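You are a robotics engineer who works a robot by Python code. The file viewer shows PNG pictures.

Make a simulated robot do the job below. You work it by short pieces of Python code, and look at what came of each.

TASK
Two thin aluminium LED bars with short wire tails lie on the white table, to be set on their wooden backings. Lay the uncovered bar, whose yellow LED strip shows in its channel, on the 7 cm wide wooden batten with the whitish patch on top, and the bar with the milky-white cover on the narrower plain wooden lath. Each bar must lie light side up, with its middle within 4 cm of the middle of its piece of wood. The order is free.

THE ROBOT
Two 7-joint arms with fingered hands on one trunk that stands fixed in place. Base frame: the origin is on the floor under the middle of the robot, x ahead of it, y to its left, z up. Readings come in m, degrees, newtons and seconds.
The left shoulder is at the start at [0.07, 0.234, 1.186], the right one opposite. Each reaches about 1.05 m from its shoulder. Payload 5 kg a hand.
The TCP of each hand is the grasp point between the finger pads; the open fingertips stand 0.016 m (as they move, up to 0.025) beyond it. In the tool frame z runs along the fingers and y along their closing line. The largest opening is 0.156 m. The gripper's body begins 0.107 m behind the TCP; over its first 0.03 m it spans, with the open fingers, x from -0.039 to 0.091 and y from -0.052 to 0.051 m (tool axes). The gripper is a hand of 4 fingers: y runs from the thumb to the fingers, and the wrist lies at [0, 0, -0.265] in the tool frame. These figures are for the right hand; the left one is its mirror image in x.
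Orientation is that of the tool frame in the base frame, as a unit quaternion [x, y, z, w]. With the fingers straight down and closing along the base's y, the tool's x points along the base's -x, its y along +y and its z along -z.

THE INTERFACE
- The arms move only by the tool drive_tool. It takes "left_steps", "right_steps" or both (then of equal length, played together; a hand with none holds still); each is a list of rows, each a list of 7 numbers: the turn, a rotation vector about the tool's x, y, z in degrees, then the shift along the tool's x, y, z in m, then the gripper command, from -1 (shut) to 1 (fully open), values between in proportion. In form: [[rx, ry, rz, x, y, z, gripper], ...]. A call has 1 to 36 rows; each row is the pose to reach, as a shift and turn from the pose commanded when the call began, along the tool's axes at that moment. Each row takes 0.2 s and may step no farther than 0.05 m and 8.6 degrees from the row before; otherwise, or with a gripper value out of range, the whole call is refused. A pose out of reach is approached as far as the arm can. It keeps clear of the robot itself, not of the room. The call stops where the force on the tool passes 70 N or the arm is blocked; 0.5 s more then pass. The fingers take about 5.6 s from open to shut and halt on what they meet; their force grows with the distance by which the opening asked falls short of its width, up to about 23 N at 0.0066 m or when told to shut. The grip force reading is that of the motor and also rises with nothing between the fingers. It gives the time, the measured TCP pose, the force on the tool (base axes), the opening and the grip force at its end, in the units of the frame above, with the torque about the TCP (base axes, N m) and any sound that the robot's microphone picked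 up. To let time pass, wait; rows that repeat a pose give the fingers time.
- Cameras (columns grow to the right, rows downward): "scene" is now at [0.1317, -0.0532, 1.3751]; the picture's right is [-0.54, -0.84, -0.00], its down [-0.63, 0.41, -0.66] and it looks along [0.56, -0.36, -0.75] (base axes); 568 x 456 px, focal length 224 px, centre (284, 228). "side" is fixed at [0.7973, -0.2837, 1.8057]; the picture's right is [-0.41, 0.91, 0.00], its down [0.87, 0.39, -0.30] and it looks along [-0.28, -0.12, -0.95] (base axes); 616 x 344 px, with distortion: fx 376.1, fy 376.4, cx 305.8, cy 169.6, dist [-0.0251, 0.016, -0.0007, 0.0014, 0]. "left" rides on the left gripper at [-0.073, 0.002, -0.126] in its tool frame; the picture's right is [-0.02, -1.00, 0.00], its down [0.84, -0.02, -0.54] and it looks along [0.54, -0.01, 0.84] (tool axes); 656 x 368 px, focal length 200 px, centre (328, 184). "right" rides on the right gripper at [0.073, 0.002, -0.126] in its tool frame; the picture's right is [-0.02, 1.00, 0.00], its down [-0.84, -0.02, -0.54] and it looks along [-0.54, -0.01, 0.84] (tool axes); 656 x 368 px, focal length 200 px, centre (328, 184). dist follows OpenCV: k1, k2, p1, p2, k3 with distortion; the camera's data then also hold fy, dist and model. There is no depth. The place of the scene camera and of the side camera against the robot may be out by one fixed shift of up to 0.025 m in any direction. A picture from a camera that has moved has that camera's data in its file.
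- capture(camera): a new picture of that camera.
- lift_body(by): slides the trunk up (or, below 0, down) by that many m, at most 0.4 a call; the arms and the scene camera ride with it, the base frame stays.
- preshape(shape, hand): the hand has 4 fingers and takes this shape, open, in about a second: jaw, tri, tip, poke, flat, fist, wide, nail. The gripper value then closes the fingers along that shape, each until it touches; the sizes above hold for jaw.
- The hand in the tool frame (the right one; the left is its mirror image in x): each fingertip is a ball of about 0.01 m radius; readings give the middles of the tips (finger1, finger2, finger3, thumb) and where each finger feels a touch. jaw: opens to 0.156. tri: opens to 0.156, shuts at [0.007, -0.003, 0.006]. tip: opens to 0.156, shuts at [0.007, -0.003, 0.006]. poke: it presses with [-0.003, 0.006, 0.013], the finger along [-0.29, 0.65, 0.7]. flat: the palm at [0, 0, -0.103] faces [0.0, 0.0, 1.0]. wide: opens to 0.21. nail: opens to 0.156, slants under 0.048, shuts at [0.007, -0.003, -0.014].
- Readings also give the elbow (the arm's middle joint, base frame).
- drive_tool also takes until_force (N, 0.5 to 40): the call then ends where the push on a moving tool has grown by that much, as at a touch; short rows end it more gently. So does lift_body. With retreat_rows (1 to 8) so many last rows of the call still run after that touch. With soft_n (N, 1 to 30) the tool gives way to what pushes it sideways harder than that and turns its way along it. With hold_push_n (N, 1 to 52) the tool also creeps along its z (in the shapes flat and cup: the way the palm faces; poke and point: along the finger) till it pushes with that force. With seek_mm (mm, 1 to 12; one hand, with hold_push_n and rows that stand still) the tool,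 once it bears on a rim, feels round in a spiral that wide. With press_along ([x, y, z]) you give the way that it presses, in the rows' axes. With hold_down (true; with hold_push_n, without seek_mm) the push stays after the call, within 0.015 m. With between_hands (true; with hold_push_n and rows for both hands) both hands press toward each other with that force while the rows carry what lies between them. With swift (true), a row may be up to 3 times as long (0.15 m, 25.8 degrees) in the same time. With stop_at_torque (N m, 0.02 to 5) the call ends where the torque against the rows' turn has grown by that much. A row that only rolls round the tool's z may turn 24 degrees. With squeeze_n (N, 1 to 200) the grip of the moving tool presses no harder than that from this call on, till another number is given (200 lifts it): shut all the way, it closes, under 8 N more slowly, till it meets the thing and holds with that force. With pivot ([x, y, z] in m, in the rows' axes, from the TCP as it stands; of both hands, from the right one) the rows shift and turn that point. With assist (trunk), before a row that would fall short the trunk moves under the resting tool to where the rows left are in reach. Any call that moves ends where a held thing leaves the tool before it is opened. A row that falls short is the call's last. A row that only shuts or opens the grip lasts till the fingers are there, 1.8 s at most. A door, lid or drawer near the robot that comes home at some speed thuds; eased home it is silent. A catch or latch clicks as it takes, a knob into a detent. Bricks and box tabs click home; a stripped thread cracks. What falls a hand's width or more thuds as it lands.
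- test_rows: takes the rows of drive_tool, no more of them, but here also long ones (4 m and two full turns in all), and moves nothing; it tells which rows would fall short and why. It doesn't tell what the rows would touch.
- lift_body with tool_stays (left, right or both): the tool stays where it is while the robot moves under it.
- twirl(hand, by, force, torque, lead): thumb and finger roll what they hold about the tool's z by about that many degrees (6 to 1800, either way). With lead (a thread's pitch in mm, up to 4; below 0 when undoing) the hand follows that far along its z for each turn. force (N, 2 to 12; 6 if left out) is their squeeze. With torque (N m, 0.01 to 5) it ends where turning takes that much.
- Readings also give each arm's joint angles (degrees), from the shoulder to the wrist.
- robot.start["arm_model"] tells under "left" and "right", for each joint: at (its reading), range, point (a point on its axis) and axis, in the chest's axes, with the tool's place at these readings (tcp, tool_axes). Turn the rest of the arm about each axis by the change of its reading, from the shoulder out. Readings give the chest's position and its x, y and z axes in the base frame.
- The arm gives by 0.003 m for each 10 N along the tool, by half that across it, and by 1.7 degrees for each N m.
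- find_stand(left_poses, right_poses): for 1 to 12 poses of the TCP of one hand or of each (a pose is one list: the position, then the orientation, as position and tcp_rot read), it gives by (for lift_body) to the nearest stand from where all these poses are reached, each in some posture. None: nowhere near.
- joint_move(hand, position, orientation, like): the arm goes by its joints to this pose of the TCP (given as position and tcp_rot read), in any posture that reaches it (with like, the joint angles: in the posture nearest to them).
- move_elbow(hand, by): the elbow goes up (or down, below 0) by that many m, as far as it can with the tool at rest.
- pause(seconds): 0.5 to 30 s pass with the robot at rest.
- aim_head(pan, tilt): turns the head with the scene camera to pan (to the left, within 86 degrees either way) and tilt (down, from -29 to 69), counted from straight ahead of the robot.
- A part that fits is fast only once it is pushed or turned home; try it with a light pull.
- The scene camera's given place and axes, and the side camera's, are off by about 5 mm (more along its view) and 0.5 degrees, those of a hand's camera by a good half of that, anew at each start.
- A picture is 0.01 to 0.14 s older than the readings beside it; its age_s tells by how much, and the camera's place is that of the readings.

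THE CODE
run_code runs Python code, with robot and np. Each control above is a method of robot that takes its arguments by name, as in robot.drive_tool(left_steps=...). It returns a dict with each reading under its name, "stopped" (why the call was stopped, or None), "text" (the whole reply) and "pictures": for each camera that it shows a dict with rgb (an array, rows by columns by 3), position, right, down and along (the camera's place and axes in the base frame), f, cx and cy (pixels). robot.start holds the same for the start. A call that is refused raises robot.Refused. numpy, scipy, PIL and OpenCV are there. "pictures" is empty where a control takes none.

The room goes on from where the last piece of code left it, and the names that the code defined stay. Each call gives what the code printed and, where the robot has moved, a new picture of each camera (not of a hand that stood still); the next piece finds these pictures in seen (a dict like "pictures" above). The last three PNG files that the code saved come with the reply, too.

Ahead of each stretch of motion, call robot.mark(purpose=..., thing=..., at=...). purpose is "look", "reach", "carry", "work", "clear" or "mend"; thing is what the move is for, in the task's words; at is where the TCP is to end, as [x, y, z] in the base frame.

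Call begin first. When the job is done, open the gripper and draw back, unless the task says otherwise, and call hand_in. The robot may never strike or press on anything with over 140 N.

Request:
begin()

```text
The code runs in /workdir/runs/start0.
t: 0.0
left_position: [0.6336, -0.0214, 1.0833]
left_tcp_rot: [-0.001, 1.0, 0.001, 0.001]
left_contact_force: [0.9, 0.4, 0.5]
left_torque: [0.02, -0.02, -0.04]
left_gripper_width: 0.156
left_grip_force: 0.0
left_shape: jaw
left_fingertips: [[-0.0217, 0.0878, 0.0063], [0.0215, 0.0877, 0.0059], [0.0219, -0.0883, 0.006], [-0.0223, -0.0873, 0.0059]]
left_joint angles: [91.0, 17.8, -68.8, 70.2, -96.6, 110.5, -38.6]
left_elbow: [0.415, 0.3092, 1.2067]
right_position: [0.374, -0.5111, 0.983]
right_tcp_rot: [-0.001, 1.0, 0.0, -0.001]
right_contact_force: [0.2, 0.5, 0.0]
right_torque: [-0.01, -0.02, -0.03]
right_gripper_width: 0.1561
right_grip_force: 0.0
right_shape: jaw
right_fingertips: [[0.0224, 0.0865, 0.0055], [-0.0225, 0.0873, 0.0063], [-0.0215, -0.0875, 0.0059], [0.022, -0.0873, 0.0062]]
right_joint angles: [-43.7, 60.7, 62.9, 136.0, 85.7, -115.2, -69.0]
right_elbow: [-0.0195, -0.5526, 1.069]
trunk travel left (down, up): [-0.572, 0.368]
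chest position: [0.0, -0.0006, 1.1871]
chest axes: [[1.0, 0.0004, -0.0001], [-0.0004, 1.0, 0.0002], [0.0001, -0.0002, 1.0]]
head pan, tilt: [-33.0, 48.5]
at 0 s; pictures: scene, right, left, side
```

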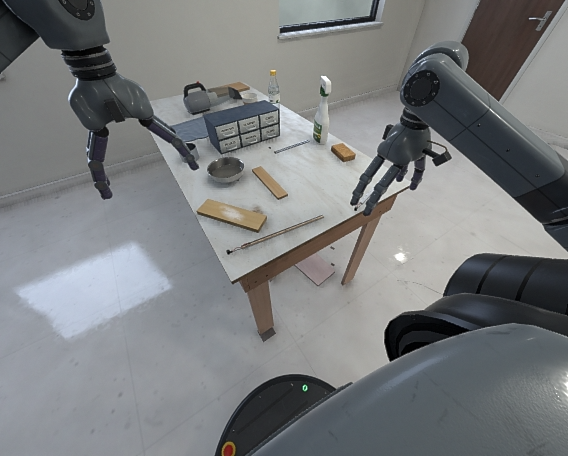

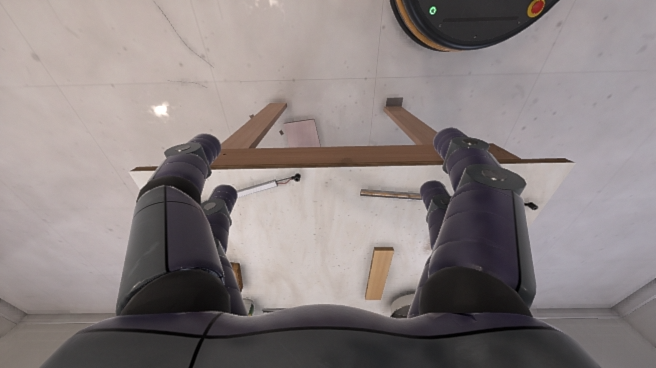

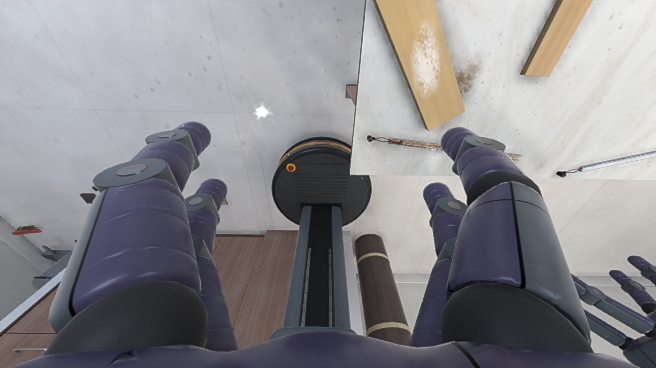

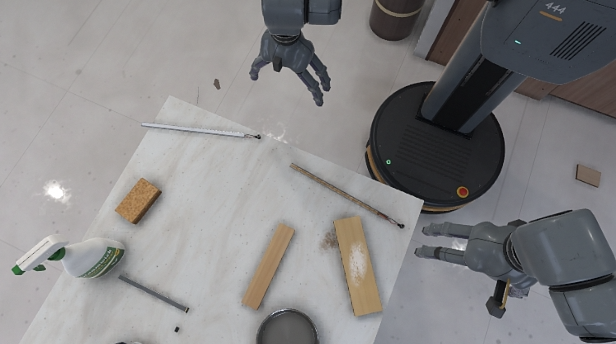

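```python
from PIL import Image
import pickle
S=robot.start
print(S.keys())
P=S['pictures']
for k,v in P.items():
    print(k,{a:(b if a!='rgb' else b.shape) for a,b in v.items()})
def crop(p,box,s,name):
    im=Image.fromarray(p['rgb']).crop(box)
    im=im.resize((im.width*s,im.height*s),Image.BICUBIC); im.save(name)
crop(P['side'],(120,90,440,344),4,'a.png')
crop(P['scene'],(170,120,430,300),5,'b.png')
crop(P['left'],(340,0,656,200),4,'c.png')
print(S['arm_model'])
```

```text
dict_keys(['stopped', 'text', 't', 'left_position', 'left_tcp_rot', 'left_contact_force', 'left_torque', 'left_gripper_width', 'left_grip_force', 'left_shape', 'left_fingertips', 'left_joint angles', 'left_elbow', 'right_position', 'right_tcp_rot', 'right_contact_force', 'right_torque', 'right_gripper_width', 'right_grip_force', 'right_shape', 'right_fingertips', 'right_joint angles', 'right_elbow', 'trunk travel left (down, up)', 'chest position', 'chest axes', 'head pan, tilt', 'pictures', 'arm_model'])
scene {'position': array([ 0.1317, -0.0532,  1.3751]), 'right': array([-5.446e-01, -8.387e-01, -1.000e-04]), 'down': array([-0.6284,  0.4081, -0.6622]), 'along': array([ 0.5554, -0.3606, -0.7493]), 'f': 224.0, 'cx': 284.0, 'cy': 228.0, 'age_s': 0.032, 'rgb': (456, 568, 3)}
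right {'position': array([ 0.3002, -0.5085,  1.1071]), 'right': array([0.0224, 0.9997, 0.0018]), 'down': array([ 0.8391, -0.0197,  0.5436]), 'along': array([ 0.5435, -0.0107, -0.8393]), 'f': 199.6, 'cx': 328.0, 'cy': 184.0, 'age_s': 0.04, 'rgb': (368, 656, 3)}
left {'position': array([ 0.7061, -0.019 ,  1.209 ]), 'right': array([ 2.450e-02, -9.997e-01,  6.000e-04]), 'down': array([-0.8386, -0.0203,  0.5443]), 'along': array([-0.5441, -0.0138, -0.8389]), 'f': 199.6, 'cx': 328.0, 'cy': 184.0, 'age_s': 0.032, 'rgb': (368, 656, 3)}
side {'position': array([ 0.7973, -0.2837,  1.8057]), 'right': array([-0.4059,  0.9139,  0.    ]), 'down': array([ 0.8712,  0.3869, -0.3022]), 'along': array([-0.2762, -0.1226, -0.9533]), 'f': 376.1, 'cx': 305.8, 'cy': 169.6, 'fy': 376.4, 'dist': array([-0.0251,  0.016 , -0.0007,  0.0014,  0.    ]), 'model': 'radial', 'age_s': 0.029, 'rgb': (344, 616, 3)}
{'left': {'at': [91.02, 17.76, -68.83, 70.19, -96.63, 110.5, -38.57], 'range': [[-66.0, 170.0], [-23.0, 147.0], [-147.0, 147.0], [2.0, 144.0], [-164.0, 164.0], [-115.0, 115.0], [-172.0, 172.0]], 'point': [[0.0698, 0.1572, 0.0001], [0.0698, 0.2338, 0.0], [0.1702, 0.266, 0.0018], [0.4136, 0.3119, 0.0181], [0.5189, 0.2322, 0.0619], [0.6338, -0.0205, 0.1626], [0.6338, -0.0205, 0.1076]], 'axis': [[0.0, -1.0, 0.0002], [-0.0179, 0.0002, 0.9998], [-0.9522, -0.3051, -0.017], [0.1269, -0.3442, -0.9303], [-0.5842, 0.732, -0.3505], [0.7816, 0.6238, 0.0], [-0.0001, 0.0002, 1.0]], 'slides': [False, False, False, False, False, False, False], 'tcp': [0.6338, -0.0205, -0.102], 'tool_axes': [[-1.0, -0.0005, -0.0001], [-0.0005, 1.0, -0.0002], [0.0001, -0.0002, -1.0]]}, 'right': {'at': [-43.73, 60.69, 62.88, 136.05, 85.65, -115.17, -68.97], 'range': [[-66.0, 170.0], [-23.0, 147.0], [-147.0, 147.0], [2.0, 144.0], [-164.0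, 164.0], [-115.0, 115.0], [-172.0, 172.0]], 'point': [[0.0698, -0.1568, 0.0001], [0.0698, -0.2334, 0.0001], [0.0342, -0.3253, -0.0371], [-0.0206, -0.5541, -0.1161], [0.1063, -0.5403, -0.0608], [0.3734, -0.5101, 0.0614], [0.3734, -0.5101, 0.0064]], 'axis': [[0.0, -1.0, 0.0002], [-0.7227, 0.0001, 0.6912], [-0.3384, -0.872, -0.3536], [-0.3685, -0.223, 0.9025], [0.8446, 0.3254, 0.4253], [0.3594, -0.9332, 0.0002], [0.0001, -0.0002, -1.0]], 'slides': [False, False, False, False, False, False, False], 'tcp': [0.3734, -0.5101, -0.2032], 'tool_axes': [[-1.0, -0.0005, -0.0001], [-0.0005, 1.0, -0.0002], [0.0001, -0.0002, -1.0]]}}
at 0 s; pictures: a.png, b.png, c.png
```

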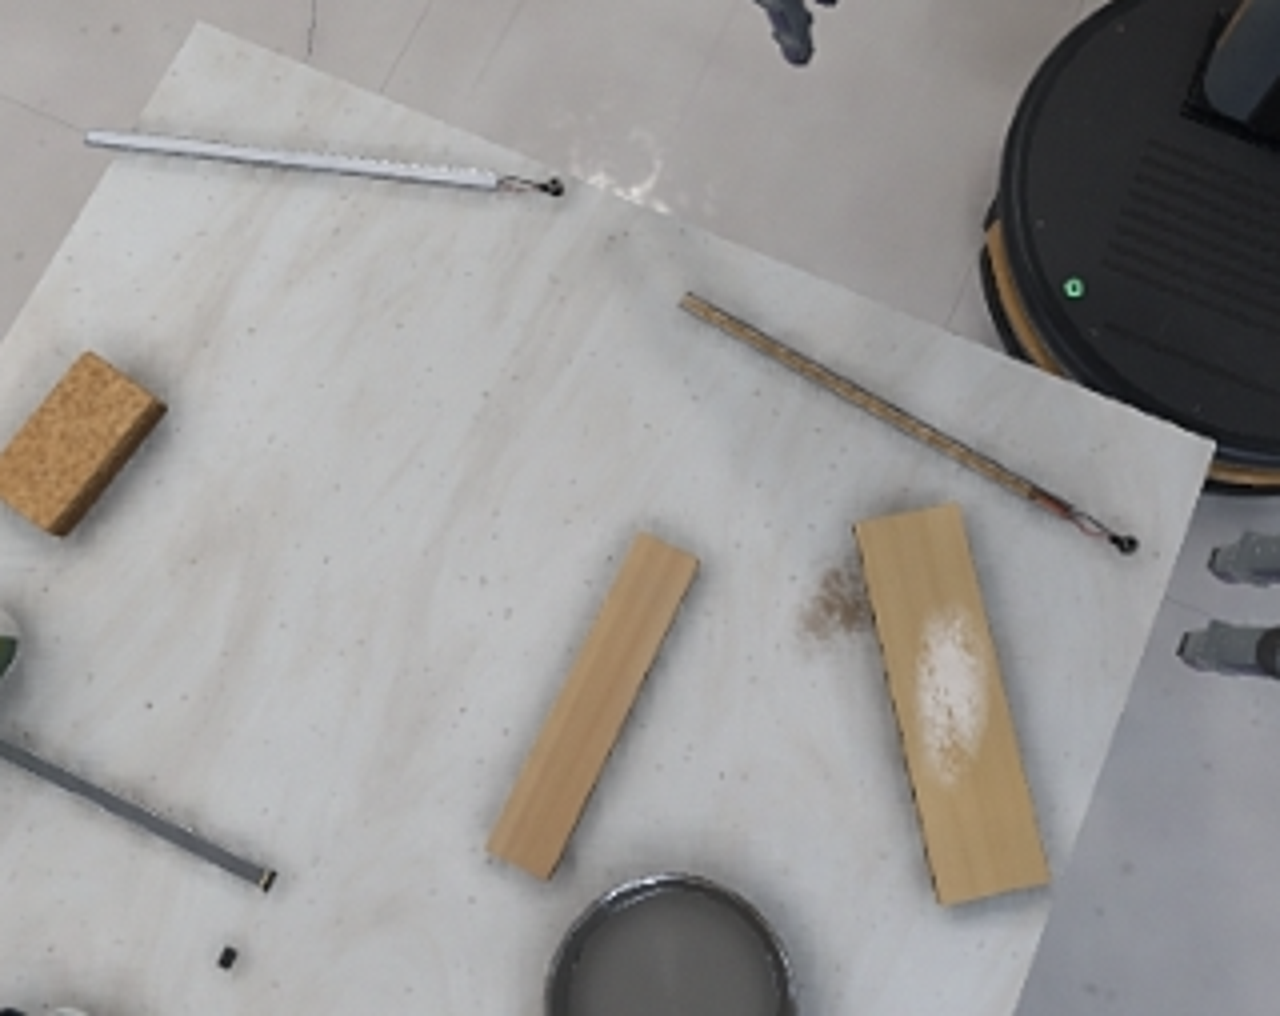

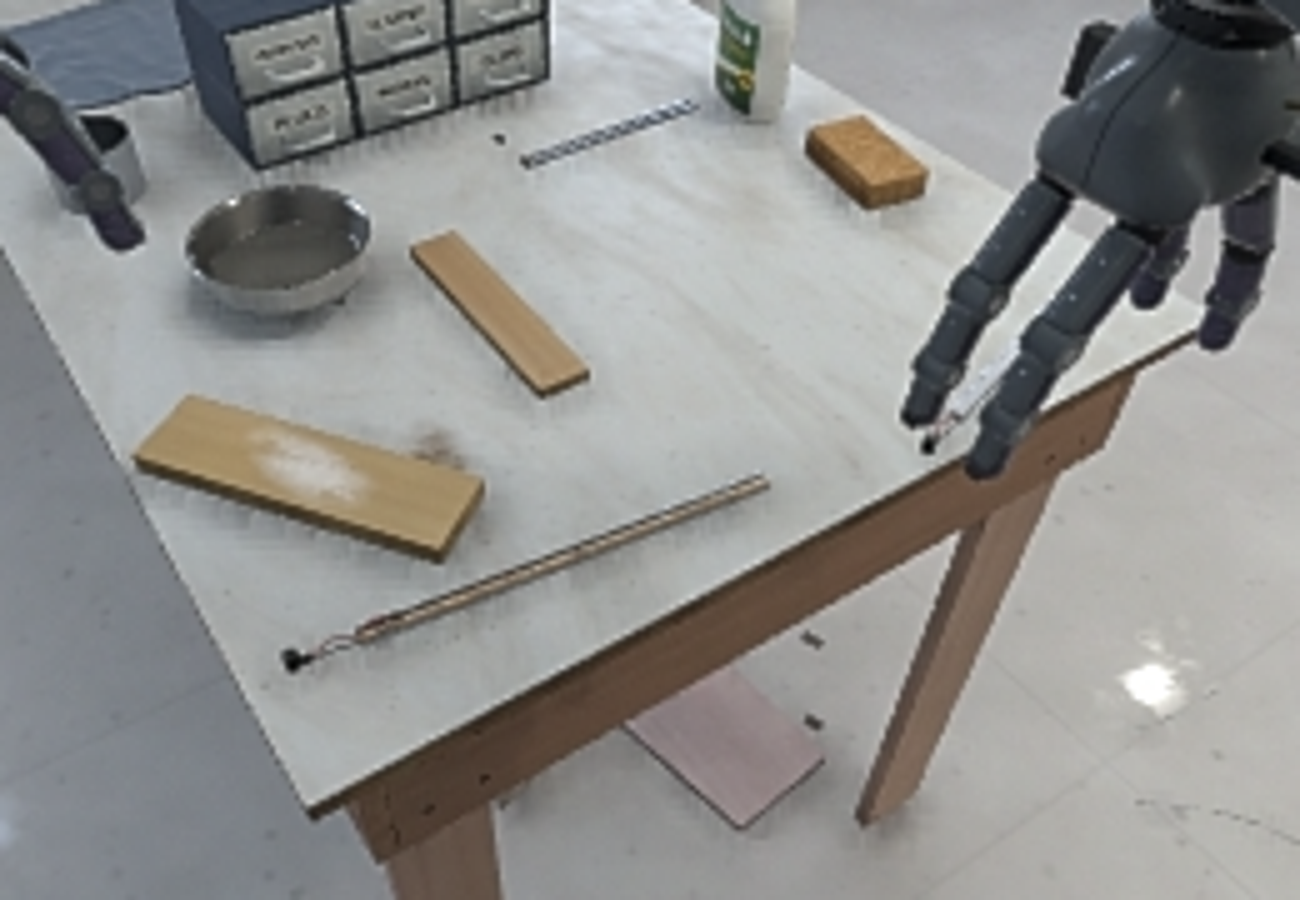

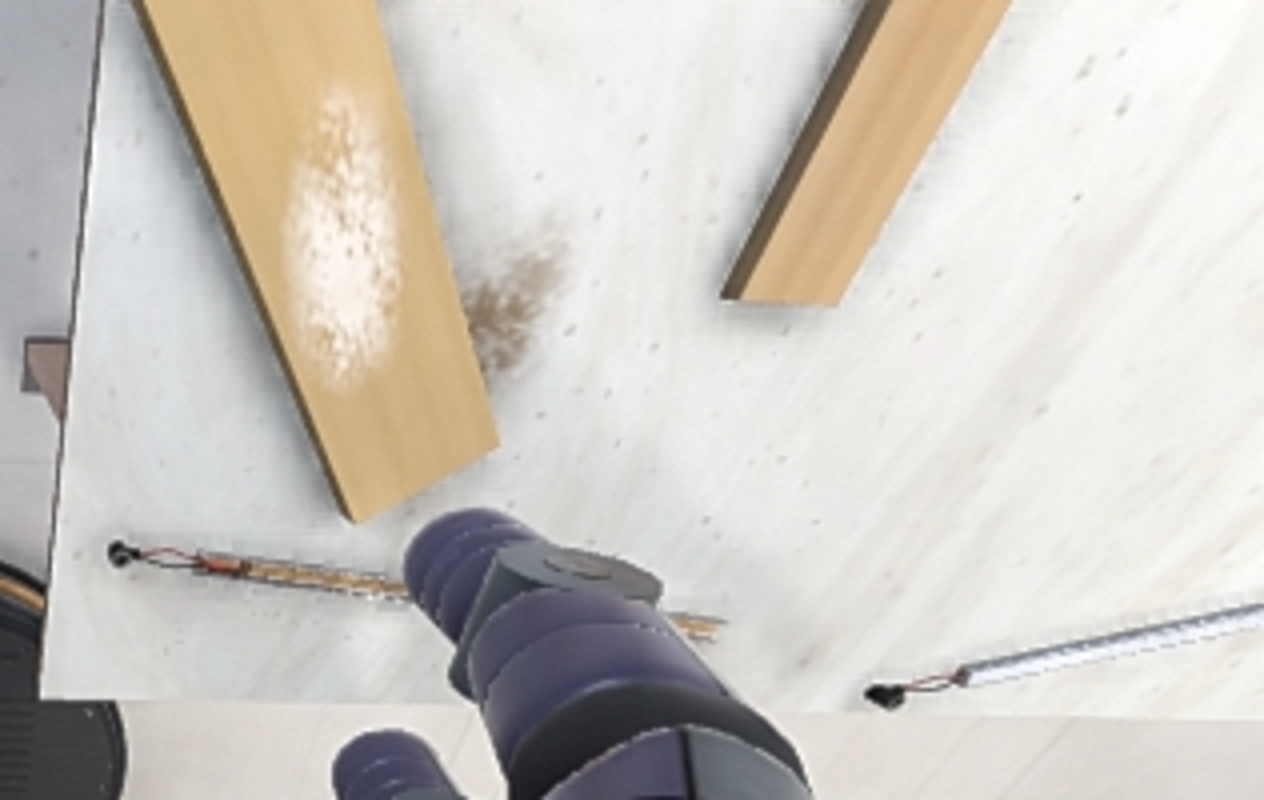

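```python
crop(P['right'],(110,140,350,320),5,'a.png')
crop(P['right'],(340,140,600,320),5,'b.png')
crop(P['side'],(130,110,280,150),9,'c.png')
```

```text
at 0 s; pictures: a.png, b.png, c.png
```

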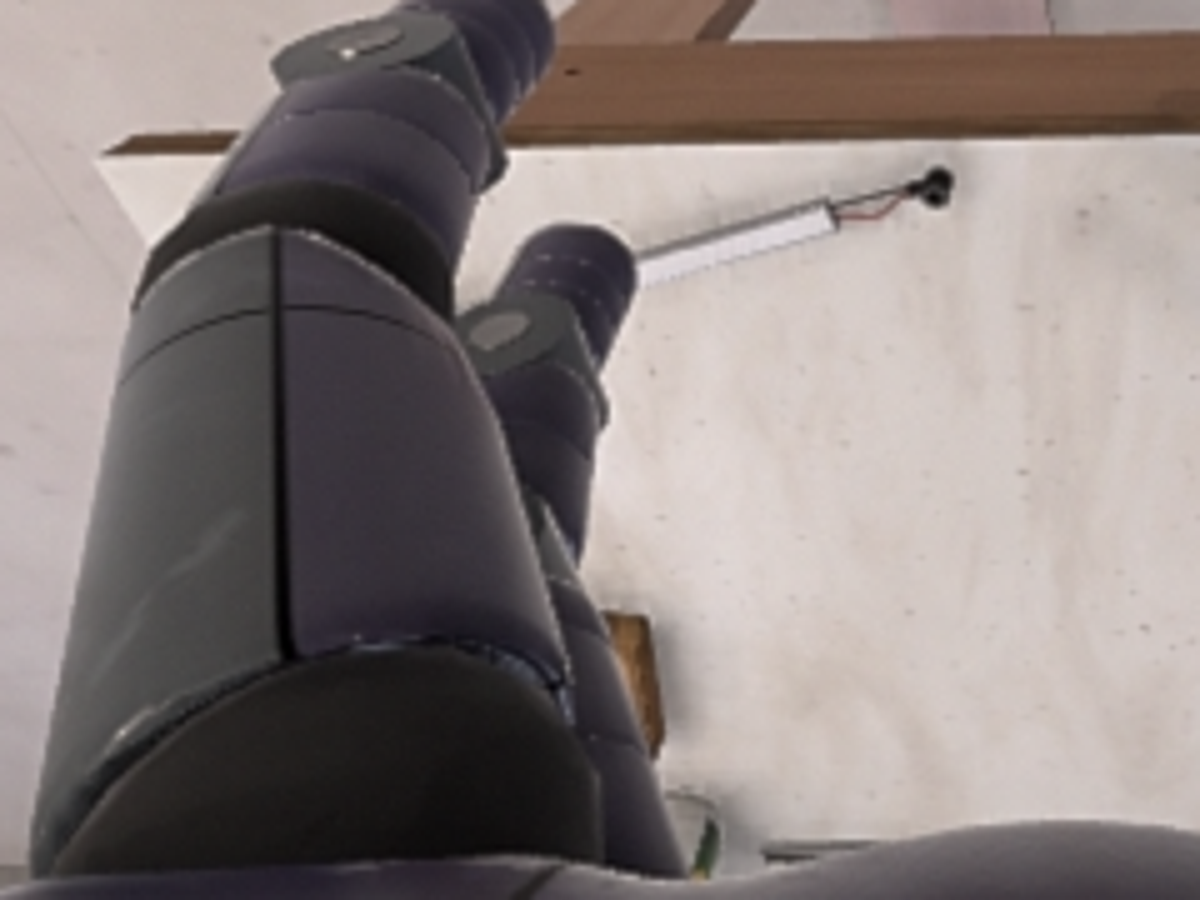

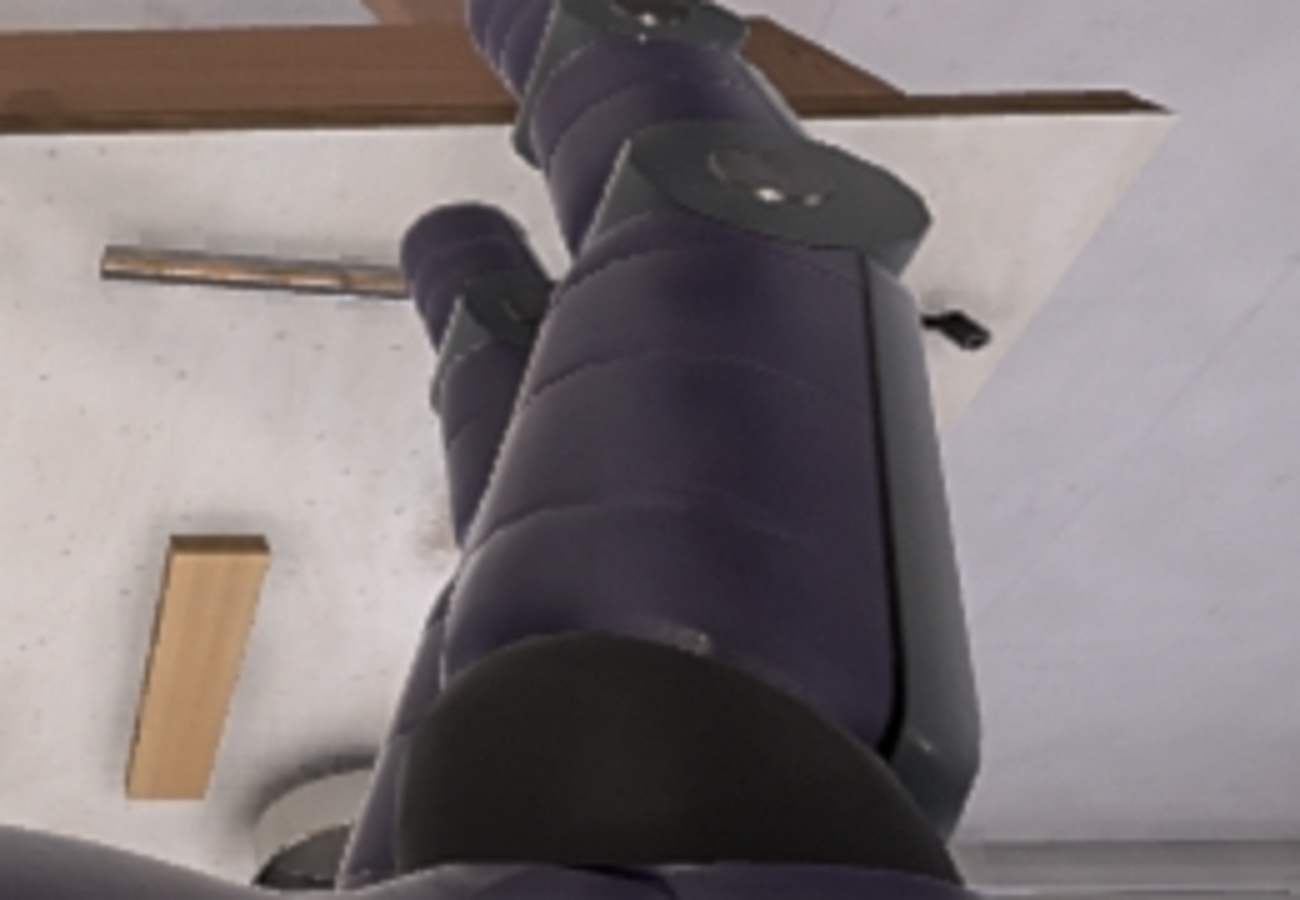

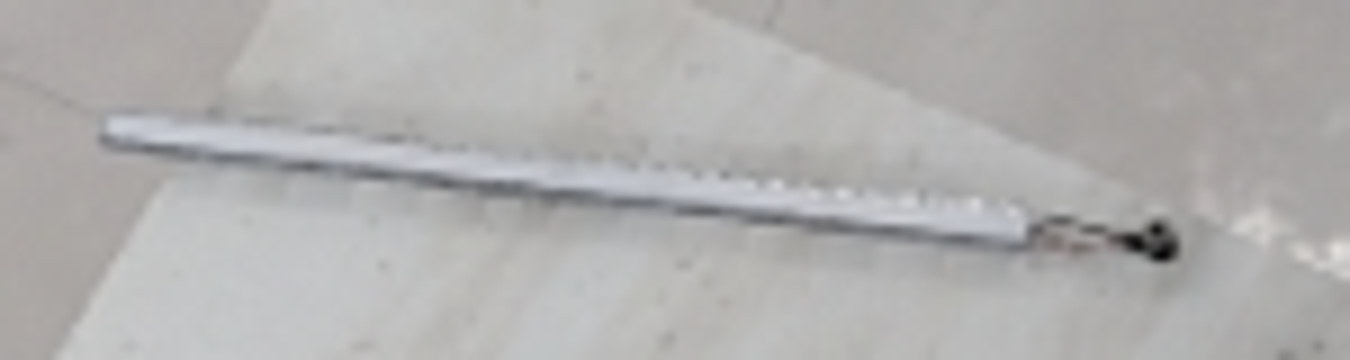

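```python
import cv2
from scipy.spatial.transform import Rotation as Rot
from scipy.optimize import least_squares
np.set_printoptions(precision=4,suppress=True,linewidth=160)
def ray(p,uv):
    fx=p['f']; fy=p.get('fy',fx)
    if 'dist' in p:
        K=np.array([[fx,0,p['cx']],[0,fy,p['cy']],[0,0,1]])
        x,y=cv2.undistortPoints(np.array([[uv]],float),K,np.array(p['dist'])).ravel()
    else: x,y=(uv[0]-p['cx'])/fx,(uv[1]-p['cy'])/fy
    d=np.array(p['along'])+x*np.array(p['right'])+y*np.array(p['down'])
    return np.array(p['position']),d/np.linalg.norm(d)
def proj(p,X):
    d=np.array(X)-p['position']; c=np.array([d@p['right'],d@p['down'],d@p['along']])
    fx=p['f']; fy=p.get('fy',fx)
    if 'dist' in p:
        K=np.array([[fx,0,p['cx']],[0,fy,p['cy']],[0,0,1]])
        return cv2.projectPoints(c[None],np.zeros(3),np.zeros(3),K,np.array(p['dist']))[0].ravel()
    return np.array([p['cx']+fx*c[0]/c[2],p['cy']+fy*c[1]/c[2]])
def onz(p,uv,z):
    o,d=ray(p,uv); return o+d*(z-o[2])/d[2]
def tri(rs):
    A=sum(np.eye(3)-np.outer(d,d) for o,d in rs); b=sum((np.eye(3)-np.outer(d,d))@o for o,d in rs)
    X=np.linalg.solve(A,b); return X,[np.linalg.norm(np.cross(X-o,d)) for o,d in rs]
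sd=lambda x,y:(120+x/4,90+y/4)
sc=lambda x,y:(170+x/5,120+y/5)
lf=lambda x,y:(340+x/4,y/4)
ra=lambda x,y:(110+x/5,140+y/5)
rb=lambda x,y:(340+x/5,140+y/5)
obs={
'tabL':dict(side=sd(1215,443),scene=sc(307,808),left=lf(41,698),right=rb(1178,113)),
'tabR':dict(side=sd(198,20),right=ra(98,155)),
'lathNL':dict(side=sd(699,558),scene=sc(541,391),left=lf(741,299),right=rb(268,553)),
'lathNR':dict(side=sd(642,532),scene=sc(589,371),left=lf(839,305),right=rb(171,553)),
'lathFL':dict(side=sd(547,878),scene=sc(411,246),right=rb(203,798)),
'lathFR':dict(side=sd(487,850),scene=sc(453,230),right=rb(127,798)),
'batNL':dict(side=sd(959,503),scene=sc(440,550),left=lf(358,523)),
'batNR':dict(side=sd(856,523),scene=sc(484,479),left=lf(501,444)),
'batFL':dict(side=sd(1050,881),scene=sc(135,457)),
'batFR':dict(side=sd(943,904),scene=sc(189,394)),
'uEnd':dict(side=sd(685,299),scene=sc(766,480),left=lf(720,628),right=rb(103,265)),
'uWire':dict(side=sd(1070,513),scene=sc(358,631),left=lf(196,562)),
'mWire':dict(side=sd(497,181),left=lf(964,678),right=ra(833,217)),
'mPlug':dict(side=sd(556,186),scene=sc(929,444),left=lf(885,696),right=ra(936,187)),
'uPlug':dict(side=sd(1127,544),scene=sc(292,660),left=lf(120,553),right=rb(965,331)),
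}
for k,o in obs.items():
    X,e=tri([ray(P[c],uv) for c,uv in o.items()])
    s=''
    if 'left' in o and 'right' in o: s=tri([ray(P[c],o[c]) for c in('left','right')])
    print(k,X,np.array(e),s)
```

```text
tabL [ 0.4646 -0.0855  0.8021] [0.0075 0.0097 0.009  0.002 ] (array([ 0.4672, -0.0789,  0.7955]), [np.float64(0.0009349100711102576), np.float64(0.0009349100711103114)])
tabR [ 0.4631 -0.8744  0.7986] [0.0095 0.0095] 
lathNL [ 0.6776 -0.3722  0.8142] [0.0047 0.0125 0.0098 0.006 ] (array([ 0.6831, -0.3672,  0.8067]), [np.float64(0.0025047077759351565), np.float64(0.0025047077759351236)])
lathNR [ 0.6769 -0.4151  0.8144] [0.005  0.0124 0.0088 0.0058] (array([ 0.6819, -0.4117,  0.8068]), [np.float64(0.002514955436877536), np.float64(0.0025149554368774536)])
lathFL [ 0.8891 -0.3773  0.8194] [0.0041 0.0113 0.0105] 
lathFR [ 0.8902 -0.4192  0.8188] [0.0042 0.0117 0.0105] 
batNL [ 0.5776 -0.2318  0.8218] [0.0071 0.011  0.0102] 
batNR [ 0.6171 -0.2883  0.822 ] [0.0066 0.0108 0.0104] 
batFL [ 0.7665 -0.0982  0.831 ] [0.006 0.006] 
batFR [ 0.805  -0.1529  0.8344] [0.0055 0.0055] 
uEnd [ 0.5173 -0.4567  0.8097] [0.0054 0.0126 0.0111 0.0048] (array([ 0.5226, -0.4526,  0.8004]), [np.float64(0.0021805520605418438), np.float64(0.0021805520605418837)])
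uWire [ 0.5528 -0.1596  0.8138] [0.007  0.0113 0.0116] 
mWire [ 0.4919 -0.6101  0.8057] [0.0085 0.0057 0.0053] (array([ 0.4961, -0.6074,  0.8029]), [np.float64(0.002581662869562098), np.float64(0.0025816628695620567)])
mPlug [ 0.4787 -0.5723  0.8142] [0.0046 0.0137 0.0113 0.0079] (array([ 0.4836, -0.5684,  0.804 ]), [np.float64(0.0025708924850675013), np.float64(0.002570892485067386)])
uPlug [ 0.5558 -0.1181  0.8099] [0.0071 0.0105 0.0098 0.0025] (array([ 0.5593, -0.1113,  0.8024]), [np.float64(0.0005411202831277018), np.float64(0.0005411202831277858)])
at 0 s; pictures: none, as the robot has not moved
```

```python
cams=['side','scene','left','right']
keys=list(obs)
def adj(p,dt,dr):
    q=dict(p); R=Rot.from_rotvec(dr).as_matrix()
    q['position']=p['position']+dt
    for a in('right','down','along'): q[a]=R@p[a]
    return q
def unpack(x):
    C={}
    for i,c in enumerate(cams):
        dt=x[6*i:6*i+3].copy()
        if c=='side': dt+=x[24:27]
        if c=='scene': dt+=x[27:30]
        C[c]=adj(P[c],dt,x[6*i+3:6*i+6])
    return C,dict(zip(keys,x[30:].reshape(-1,3)))
def res(x):
    C,X=unpack(x); r=[]
    for k,o in obs.items():
        for c,uv in o.items(): r+=list((proj(C[c],X[k])-uv)/(0.5 if 'Plug' not in k and 'Wire' not in k else 1.))
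    for i,c in enumerate(cams):
        s=1 if i<2 else .6
        r+=list(x[6*i:6*i+3]/(.004*s))+list(x[6*i+3:6*i+6]/(np.radians(.4)*s))
    r+=list(x[24:30]/.013)
    for g in (['tabL','tabR'],['lathNL','lathNR','lathFL','lathFR'],['batNL','batNR','batFL','batFR'],['uEnd','uWire']):
        z=np.array([X[k][2] for k in g]); r+=list((z-z.mean())/.0005)
    return np.array(r)
x0=np.r_[np.zeros(30),np.concatenate([tri([ray(P[c],uv) for c,uv in obs[k].items()])[0] for k in keys])]
f=least_squares(res,x0,x_scale=.01)
C,X=unpack(f.x)
print(f.cost,f.x[:24].reshape(4,6),f.x[24:30])
for k in X: print(k,X[k])
zt=X['tabL'][2]
mEnd=onz(C['side'],(130+103/9,110+127/9),zt+.008); mW=onz(C['side'],(130+1027/9,110+225/9),zt+.008)
print(mEnd,mW,np.linalg.norm(mEnd-mW),np.linalg.norm(X['uEnd']-X['uWire']))
for n,uv,z in [('bowl near rim',sd(680,873),zt+.05),('bowl L',sd(795,1000),zt+.05),('bowl R',sd(546,1000),zt+.05),('cork',sd(165,405),zt+.03),('cork',sd(90,350),zt+.03),('cork',sd(55,535),zt+.03)]:
    print(n,onz(C['side'],uv,z))
```

```text
11.498685771027683 [[ 0.0008 -0.0002 -0.0008  0.0053 -0.0026 -0.0011]
 [ 0.0003  0.0011 -0.0009  0.0058  0.0008  0.0017]
 [ 0.0002  0.0003 -0.0027  0.0005 -0.0005 -0.0005]
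 [-0.0006 -0.0007  0.0033 -0.0041 -0.0038  0.0008]] [ 0.008  -0.0019 -0.0083  0.0033  0.012  -0.0098]
tabL [ 0.4691 -0.0779  0.7948]
tabR [ 0.4707 -0.8745  0.7946]
lathNL [ 0.6848 -0.3665  0.8072]
lathNR [ 0.684  -0.4102  0.8072]
lathFL [ 0.9034 -0.3708  0.8072]
lathFR [ 0.904  -0.4132  0.8071]
batNL [ 0.5828 -0.2253  0.8119]
batNR [ 0.6226 -0.2819  0.8119]
batFL [ 0.7785 -0.087   0.8118]
batFR [ 0.8182 -0.1424  0.8119]
uEnd [ 0.5243 -0.452   0.7999]
uWire [ 0.5569 -0.1529  0.8   ]
mWire [ 0.4979 -0.6092  0.8009]
mPlug [ 0.4852 -0.5695  0.8027]
uPlug [ 0.5609 -0.1106  0.8032]
[ 0.5882 -0.8974  0.8028] [ 0.498  -0.6103  0.8028] 0.30089329004376003 0.30085060665500113
bowl near rim [ 0.865  -0.297   0.8448]
bowl L [ 0.9015 -0.2066  0.8448]
bowl R [ 0.9605 -0.3394  0.8448]
cork [ 0.7392 -0.733   0.8248]
cork [ 0.7268 -0.799   0.8248]
cork [ 0.8441 -0.7546  0.8248]
at 0 s; pictures: none, as the robot has not moved
```

```python
def Rdown(deg):
    a=np.radians(deg); x=np.array([np.cos(a),np.sin(a),0]); z=np.array([0,0,-1.]); return Rot.from_matrix(np.c_[x,np.cross(z,x),z])
st=dict(S)
def pose(h): return np.array(st[h+'_position']),Rot.from_quat(st[h+'_tcp_rot'])
def row(p0,R0,p,R,g): return [*map(float,np.degrees((R0.inv()*R).as_rotvec())),*map(float,R0.inv().apply(np.array(p)-p0)),float(g)]
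ang=lambda v:np.degrees(np.arctan2(v[1],v[0]))
mC=(mEnd+mW)/2; mA=ang(mW-mEnd); uC=(X['uEnd']+X['uWire'])/2; uA=ang(X['uWire']-X['uEnd'])
lathC=np.mean([X[k] for k in X if 'lath' in k],0); lathA=ang(X['lathFL']+X['lathFR']-X['lathNL']-X['lathNR'])
batC=np.mean([X[k] for k in X if 'bat' in k],0); batA=ang(X['batFL']+X['batFR']-X['batNL']-X['batNR'])
print(mC,mA,lathC,lathA); print(uC,uA,batC,batA)
up=lambda p,z:np.array([p[0],p[1],z])
p0,R0=pose('right')
rows=[row(p0,R0,p,Rdown(a),0) for p,a in [(up(mC,.86),mA),(up(mC,.79),mA),(up(mC,.87),mA),(up(lathC,.87),180+lathA),(up(lathC,.80),180+lathA)]]
print(robot.test_rows(right_steps=rows)['text'])
p0,R0=pose('left')
for o in (180,0):
    rows=[row(p0,R0,p,Rdown(a+o),0) for p,a in [(up(uC,.86),uA),(up(uC,.79),uA),(up(uC,.87),uA),(up(batC,.87),batA),(up(batC,.80),batA)]]
    print(o,robot.test_rows(left_steps=rows)['text'])
```

```text
[ 0.5431 -0.7539  0.8028] 107.44886518832085 [ 0.794  -0.3901  0.8072] -0.9529956252768016
[ 0.5406 -0.3024  0.7999] 83.78262536867068 [ 0.7005 -0.1841  0.8119] 35.37407335172407
right hand would fall short: row 4, 5 (row 4: joint 1, 2 at its end (1 is at the shoulder); short by 0.045 m and 7.0 degrees; another posture of the arm reaches the last pose; with assist the robot looks for a place from which the rows are in reach)
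right fingertips at the last pose, as now bent (base frame): [[0.774, -0.303, 0.795], [0.818, -0.303, 0.795], [0.815, -0.477, 0.795], [0.771, -0.477, 0.795]]
180 every row is in reach
left fingertips at the last pose, as now bent (base frame): [[0.667, -0.1, 0.795], [0.631, -0.125, 0.795], [0.733, -0.269, 0.795], [0.769, -0.243, 0.795]]
0 left hand would fall short: row 4, 5 (row 4: joint 7 at its end (1 is at the shoulder); short by 0.055 m and 13.0 degrees; another posture of the arm reaches the last pose; with assist the robot looks for a place from which the rows are in reach)
left fingertips at the last pose, as now bent (base frame): [[0.733, -0.269, 0.795], [0.769, -0.243, 0.795], [0.667, -0.1, 0.795], [0.631, -0.125, 0.795]]
at 0 s; pictures: scene, side
```

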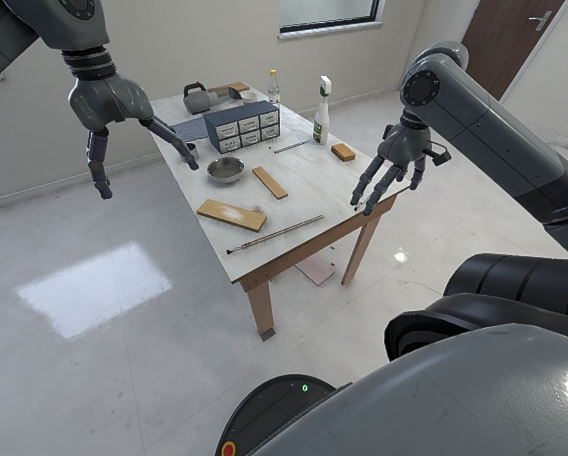

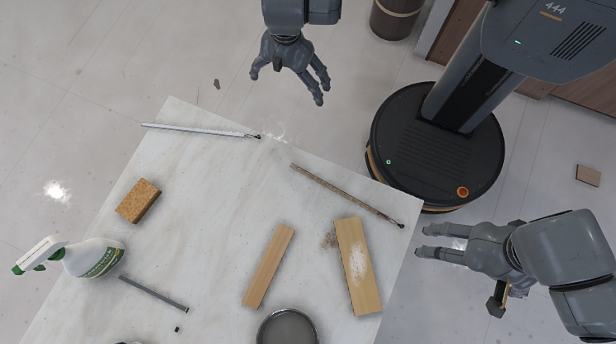

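```python
AM=S['arm_model']
def fk(h,q,chest=None):
    m=AM[h]; R=np.eye(3); t=np.zeros(3); pts=[]
    for i in range(7):
        p=np.array(m['point'][i]); a=np.array(m['axis'][i]); a/=np.linalg.norm(a)
        pts.append(R@p+t)
        Ri=Rot.from_rotvec(a*np.radians(q[i]-m['at'][i])).as_matrix()
        t=R@(p-Ri@p)+t; R=R@Ri
    c=np.array(st['chest position']) if chest is None else chest
    return R@np.array(m['tcp'])+t+c,Rot.from_matrix(R@np.array(m['tool_axes']).T),np.array(pts)+c
def ik(h,p,R,q0,fix=None,w=1e-3):
    lo,hi=np.array(AM[h]['range']).T
    def r(q):
        a,b,_=fk(h,q); e=[*(a-p)*100,*(R.inv()*b).as_rotvec()*30,*(q-q0)*w]
        if fix: e.append((q[fix[0]]-fix[1])*.3)
        return e
    s=least_squares(r,np.clip(q0,lo+.01,hi-.01),bounds=(lo,hi)); a,b,pts=fk(h,s.x)
    return s.x,np.linalg.norm(a-p)+(R.inv()*b).magnitude()*.3,pts[3]
np.set_printoptions(precision=3)
q0=np.array(S['right_joint angles'])
for name,p,a,g in [('hover',up(mC,.86),mA,[0,60,20,90,90,-100,0]),('lath',up(lathC,.80),179,[60,40,20,50,90,-100,-70])]:
    print(name)
    for j1 in range(-60,121,15):
        best=min([ik('right',p,Rdown(a),np.array(gg,float),(0,j1)) for gg in (g,q0,[j1,50,0,90,90,-100,0],[j1,50,90,90,90,-100,0])],key=lambda t:round(t[1],3))
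        print(j1,best[0].round(0),round(best[1],4),best[2])
```

```text
hover
-60 [-60. 101.  45.  71. 100. -77. -29.] 0.0 [ 0.157 -0.575  1.211]
-45 [-45. 106.  22.  71. 109. -72. -30.] 0.0 [ 0.17  -0.568  1.244]
-30 [-32. 110.   5.  76. 115. -66. -30.] 0.0186 [ 0.163 -0.563  1.274]
-15 [-17.  98.   2.  82.  99. -73. -25.] 0.0401 [ 0.115 -0.582  1.224]
0 [  2.  81.  -2.  82.  81. -86. -26.] 0.0394 [ 0.104 -0.581  1.135]
15 [ 17.  70.  -4.  76.  67. -96. -30.] 0.018 [ 0.137 -0.563  1.078]
30 [ 30.  74. -22.  71.  74. -94. -30.] 0.0 [ 0.151 -0.568  1.107]
45 [ 45.  80. -45.  72.  83. -88. -28.] 0.0 [ 0.148 -0.575  1.142]
60 [ 60.  81. -64.  72.  87. -86. -28.] 0.0 [ 0.148 -0.577  1.159]
75 [ 75.  82. -81.  72.  90. -84. -28.] 0.0 [ 0.149 -0.578  1.171]
90 [ 90.  82. -99.  72.  93. -82. -28.] 0.0 [ 0.15  -0.578  1.182]
105 [ 105.   81. -116.   72.   96.  -80.  -28.] 0.0 [ 0.153 -0.577  1.194]
120 [ 120.   79. -135.   71.  100.  -77.  -29.] 0.0 [ 0.157 -0.575  1.211]
lath
-60 [-66. 147.  31.  72. 127. -53. -71.] 0.0612 [ 0.359 -0.411  1.285]
-45 [-64. 147.  29.  75. 128. -51. -71.] 0.0715 [ 0.354 -0.412  1.296]
-30 [-58. 147.  24.  81. 129. -47. -70.] 0.097 [ 0.342 -0.414  1.32 ]
-15 [-54. 147.  19.  86. 129. -43. -68.] 0.1218 [ 0.33  -0.416  1.341]
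0 [  34.   19.   -9.   79.   21. -101.  -84.] 0.1069 [ 0.283 -0.341  0.927]
15 [  39.   17.  -10.   72.   20. -102.  -85.] 0.0792 [ 0.307 -0.333  0.945]
30 [  44.   16.  -11.   64.   19. -102.  -86.] 0.0513 [ 0.33  -0.325  0.967]
45 [  50.   15.  -13.   55.   20. -101.  -88.] 0.0226 [ 0.353 -0.319  0.995]
60 [ 60.  27. -42.  51.  49. -95. -79.] 0.0 [ 0.362 -0.374  1.047]
75 [ 75.  36. -80.  54.  79. -84. -72.] 0.0 [ 0.363 -0.416  1.115]
90 [  90.   35. -110.   54.  102.  -74.  -72.] 0.0 [ 0.375 -0.411  1.176]
105 [ 104.   24. -147.   52.  136.  -62.  -80.] 0.0042 [ 0.395 -0.361  1.239]
120 [ 109.   29. -147.   63.  131.  -58.  -75.] 0.0318 [ 0.378 -0.387  1.265]
at 0 s; pictures: none, as the robot has not moved
```

```python
for j1 in (40,55,70):
    qh,e,el=ik('right',up(mC,.93),Rdown(mA),np.array([j1,80,-60,72,87,-86,-28.]),(0,j1))
    print(qh,e,el)
    for s in np.linspace(0,1,7):
        p,R,pts=fk('right',q0+(qh-q0)*s); print('  ',p,R.apply([0,0,1]),pts[3])
```

```text
[ 40.001  76.749 -27.345  72.196  76.102 -99.442 -28.996] 5.737294768103487e-06 [ 0.153 -0.573  1.133]
   [ 0.373 -0.511  0.984] [-0.  0. -1.] [-0.021 -0.555  1.071]
   [ 0.427 -0.524  0.962] [ 0.016  0.094 -0.995] [ 0.022 -0.559  1.058]
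   [ 0.475 -0.543  0.943] [ 0.019  0.142 -0.99 ] [ 0.062 -0.562  1.058]
   [ 0.516 -0.572  0.929] [ 0.016  0.149 -0.989] [ 0.097 -0.565  1.068]
   [ 0.544 -0.616  0.921] [ 0.012  0.122 -0.992] [ 0.125 -0.568  1.086]
   [ 0.555 -0.677  0.921] [ 0.007  0.069 -0.998] [ 0.144 -0.57   1.109]
   [ 0.543 -0.754  0.93 ] [ 0. -0. -1.] [ 0.153 -0.573  1.133]
[ 55.     80.832 -48.044  72.43   82.775 -95.353 -28.166] 1.125259911388354e-06 [ 0.148 -0.577  1.159]
   [ 0.373 -0.511  0.984] [-0.  0. -1.] [-0.021 -0.555  1.071]
   [ 0.434 -0.507  0.957] [ 0.008  0.117 -0.993] [ 0.03  -0.56   1.058]
   [ 0.489 -0.512  0.937] [ 0.001  0.172 -0.985] [ 0.076 -0.564  1.062]
   [ 0.533 -0.536  0.922] [-0.008  0.174 -0.985] [ 0.113 -0.567  1.079]
   [ 0.56  -0.584  0.916] [-0.011  0.136 -0.991] [ 0.138 -0.57   1.105]
   [ 0.566 -0.659  0.919] [-0.006  0.073 -0.997] [ 0.149 -0.573  1.133]
   [ 0.543 -0.754  0.93 ] [ 0. -0. -1.] [ 0.148 -0.577  1.159]
[ 70.     82.322 -66.046  72.492  86.264 -93.148 -27.938] 1.5940479638637566e-07 [ 0.146 -0.578  1.174]
   [ 0.373 -0.511  0.984] [-0.  0. -1.] [-0.021 -0.555  1.071]
   [ 0.441 -0.495  0.954] [ 0.005  0.134 -0.991] [ 0.037 -0.56   1.056]
   [ 0.499 -0.49   0.933] [-0.01   0.191 -0.982] [ 0.088 -0.564  1.063]
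   [ 0.545 -0.509  0.92 ] [-0.024  0.185 -0.982] [ 0.127 -0.567  1.085]
   [ 0.572 -0.563  0.915] [-0.025  0.138 -0.99 ] [ 0.15  -0.57   1.116]
   [ 0.575 -0.648  0.92 ] [-0.014  0.07  -0.997] [ 0.155 -0.574  1.148]
   [ 0.543 -0.754  0.93 ] [ 0.  0. -1.] [ 0.146 -0.578  1.174]
at 0 s; pictures: none, as the robot has not moved
```

```python
def upd(r,show=True):
    st.update({k:v for k,v in r.items() if k not in('pictures','text')})
    if show: print(r['text'])
    return r
dirv=lambda a:np.array([np.cos(np.radians(a)),np.sin(np.radians(a)),0])
pinR=np.array([.007,-.003,0]); pinL=np.array([-.007,-.003,0])
Rm=Rdown(mA); gm=mC+.006*dirv(mA)-Rm.apply(pinR)
robot.mark(purpose='reach',thing='bar with the milky-white cover',at=[*map(float,up(gm,.795))])
upd(robot.preshape(shape='nail',hand='right'))
r=upd(robot.joint_move(hand='right',position=[*map(float,up(gm,.94))],orientation=[*map(float,Rm.as_quat())],like=[55,81,-48,72,83,-95,-28]))
```

```text
t: 0.9
left_position: [0.6336, -0.0217, 1.0833]
left_tcp_rot: [0.0, 1.0, 0.001, 0.001]
left_contact_force: [0.0, 0.4, 0.4]
left_torque: [0.02, 0.0, 0.04]
left_gripper_width: 0.156
left_grip_force: 0.1
left_shape: jaw
left_fingertips: [[-0.0217, 0.0878, 0.0063], [0.0215, 0.0877, 0.0059], [0.0219, -0.0883, 0.006], [-0.0223, -0.0873, 0.0059]]
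left_joint angles: [91.0, 17.8, -68.8, 70.2, -96.6, 110.5, -38.6]
left_elbow: [0.415, 0.3092, 1.2067]
right_position: [0.3737, -0.5113, 0.983]
right_tcp_rot: [0.0, 1.0, 0.0, -0.001]
right_contact_force: [0.0, -0.3, 0.8]
right_torque: [0.0, 0.0, -0.01]
right_gripper_width: 0.1561
right_grip_force: 0.1
right_shape: nail
right_fingertips: [[0.0224, 0.0865, 0.0055], [-0.0225, 0.0873, 0.0063], [-0.0215, -0.0875, 0.0059], [0.022, -0.0873, 0.0062]]
right_joint angles: [-43.7, 60.7, 62.9, 136.0, 85.7, -115.2, -69.0]
right_elbow: [-0.0216, -0.5553, 1.0686]
trunk travel left (down, up): [-0.572, 0.368]
chest position: [0.0, -0.0006, 1.1871]
chest axes: [[1.0, -0.0001, -0.0001], [0.0001, 1.0, 0.0002], [0.0001, -0.0002, 1.0]]
head pan, tilt: [-33.0, 48.5]
t: 6.6
left_position: [0.6337, -0.0217, 1.0831]
left_tcp_rot: [-0.001, 1.0, 0.001, 0.001]
left_contact_force: [0.2, 0.2, 0.3]
left_torque: [0.01, 0.02, 0.01]
left_gripper_width: 0.156
left_grip_force: 0.1
left_shape: jaw
left_fingertips: [[-0.0217, 0.0878, 0.0063], [0.0215, 0.0877, 0.0059], [0.0219, -0.0883, 0.006], [-0.0223, -0.0873, 0.0059]]
left_joint angles: [91.0, 17.8, -68.8, 70.2, -96.6, 110.5, -38.6]
left_elbow: [0.415, 0.3092, 1.2067]
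right_position: [0.5467, -0.755, 0.9397]
right_tcp_rot: [0.592, 0.806, 0.002, 0.0]
right_contact_force: [0.5, 0.4, -0.1]
right_torque: [0.02, -0.01, 0.01]
right_gripper_width: 0.1561
right_grip_force: 0.1
right_shape: nail
right_fingertips: [[0.0224, 0.0865, 0.0055], [-0.0225, 0.0873, 0.0063], [-0.0215, -0.0875, 0.0059], [0.022, -0.0873, 0.0062]]
right_joint angles: [53.6, 79.4, -43.7, 71.3, 80.9, -97.6, -28.7]
right_elbow: [0.1548, -0.5761, 1.1542]
trunk travel left (down, up): [-0.572, 0.368]
chest position: [0.0, -0.0008, 1.187]
chest axes: [[1.0, 0.0, -0.0001], [0.0, 1.0, 0.0003], [0.0001, -0.0003, 1.0]]
head pan, tilt: [-33.0, 48.5]
at 7 s; pictures: scene, right, side
```

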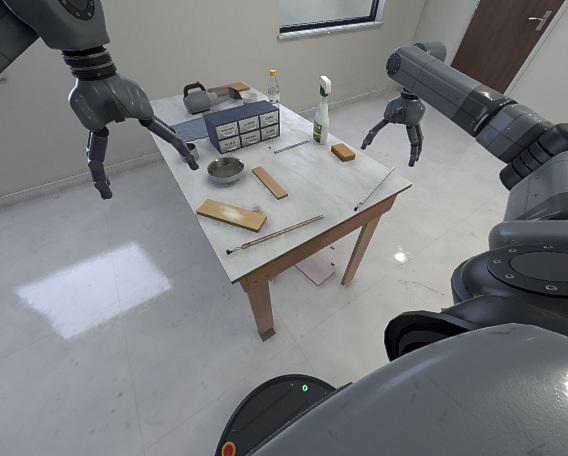

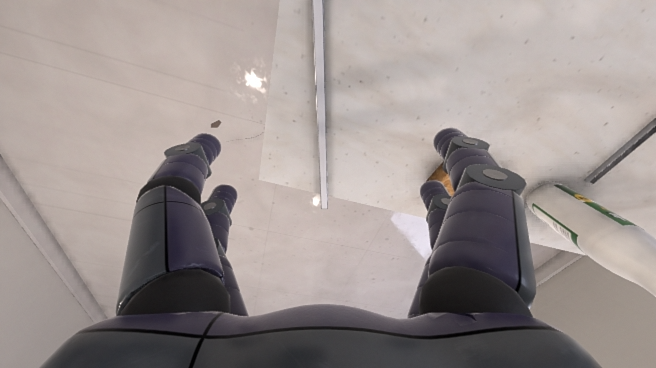

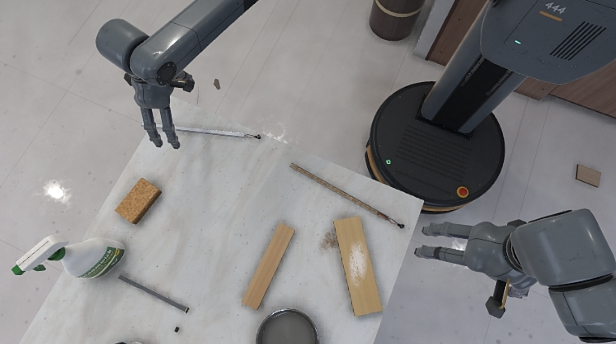

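```python
P1=dict(seen)
crop(P1['right'],(250,0,400,220),5,'a.png')
crop(P1['scene'],(340,155,420,220),12,'b.png')
g=P1['right']['rgb'].astype(int).mean(2)
for v in (5,30,60,100,150,200): print(v,g[v-2:v+3,308:333].mean(0).round(0).astype(int))
np.set_printoptions(precision=4)
print(proj(P1['right'],mEnd),proj(P1['right'],mC),proj(P1['right'],X['tabR']))
```

```text
5 [141 139 136 126 142 177 196 193 192 192 191 191 193 195 155 121 122 129 134 140 144 151 159 166 171]
30 [150 147 145 139 137 153 167 195 196 193 193 192 191 193 192 126 123 129 135 141 147 157 167 175 180]
60 [161 154 149 144 135 138 188 175 191 190 190 188 187 189 191 176 117 126 131 137 142 148 155 162 168]
100 [163 162 159 155 152 150 143 154 236 177 183 185 186 185 186 188 173 121 129 139 146 151 155 165 175]
150 [189 186 183 181 179 172 165 161 156 154 158 180 199 197 197 197 199 191 143 155 161 164 169 173 178]
200 [187 189 196 193 205 253 254 254 254 252 248 225 178 190 217 217 216 218 215 176 183 184 184 186 187]
[327.8442 209.8354] [325.0246 120.7634] [260.9404 180.3234]
at 7 s; pictures: a.png, b.png
```

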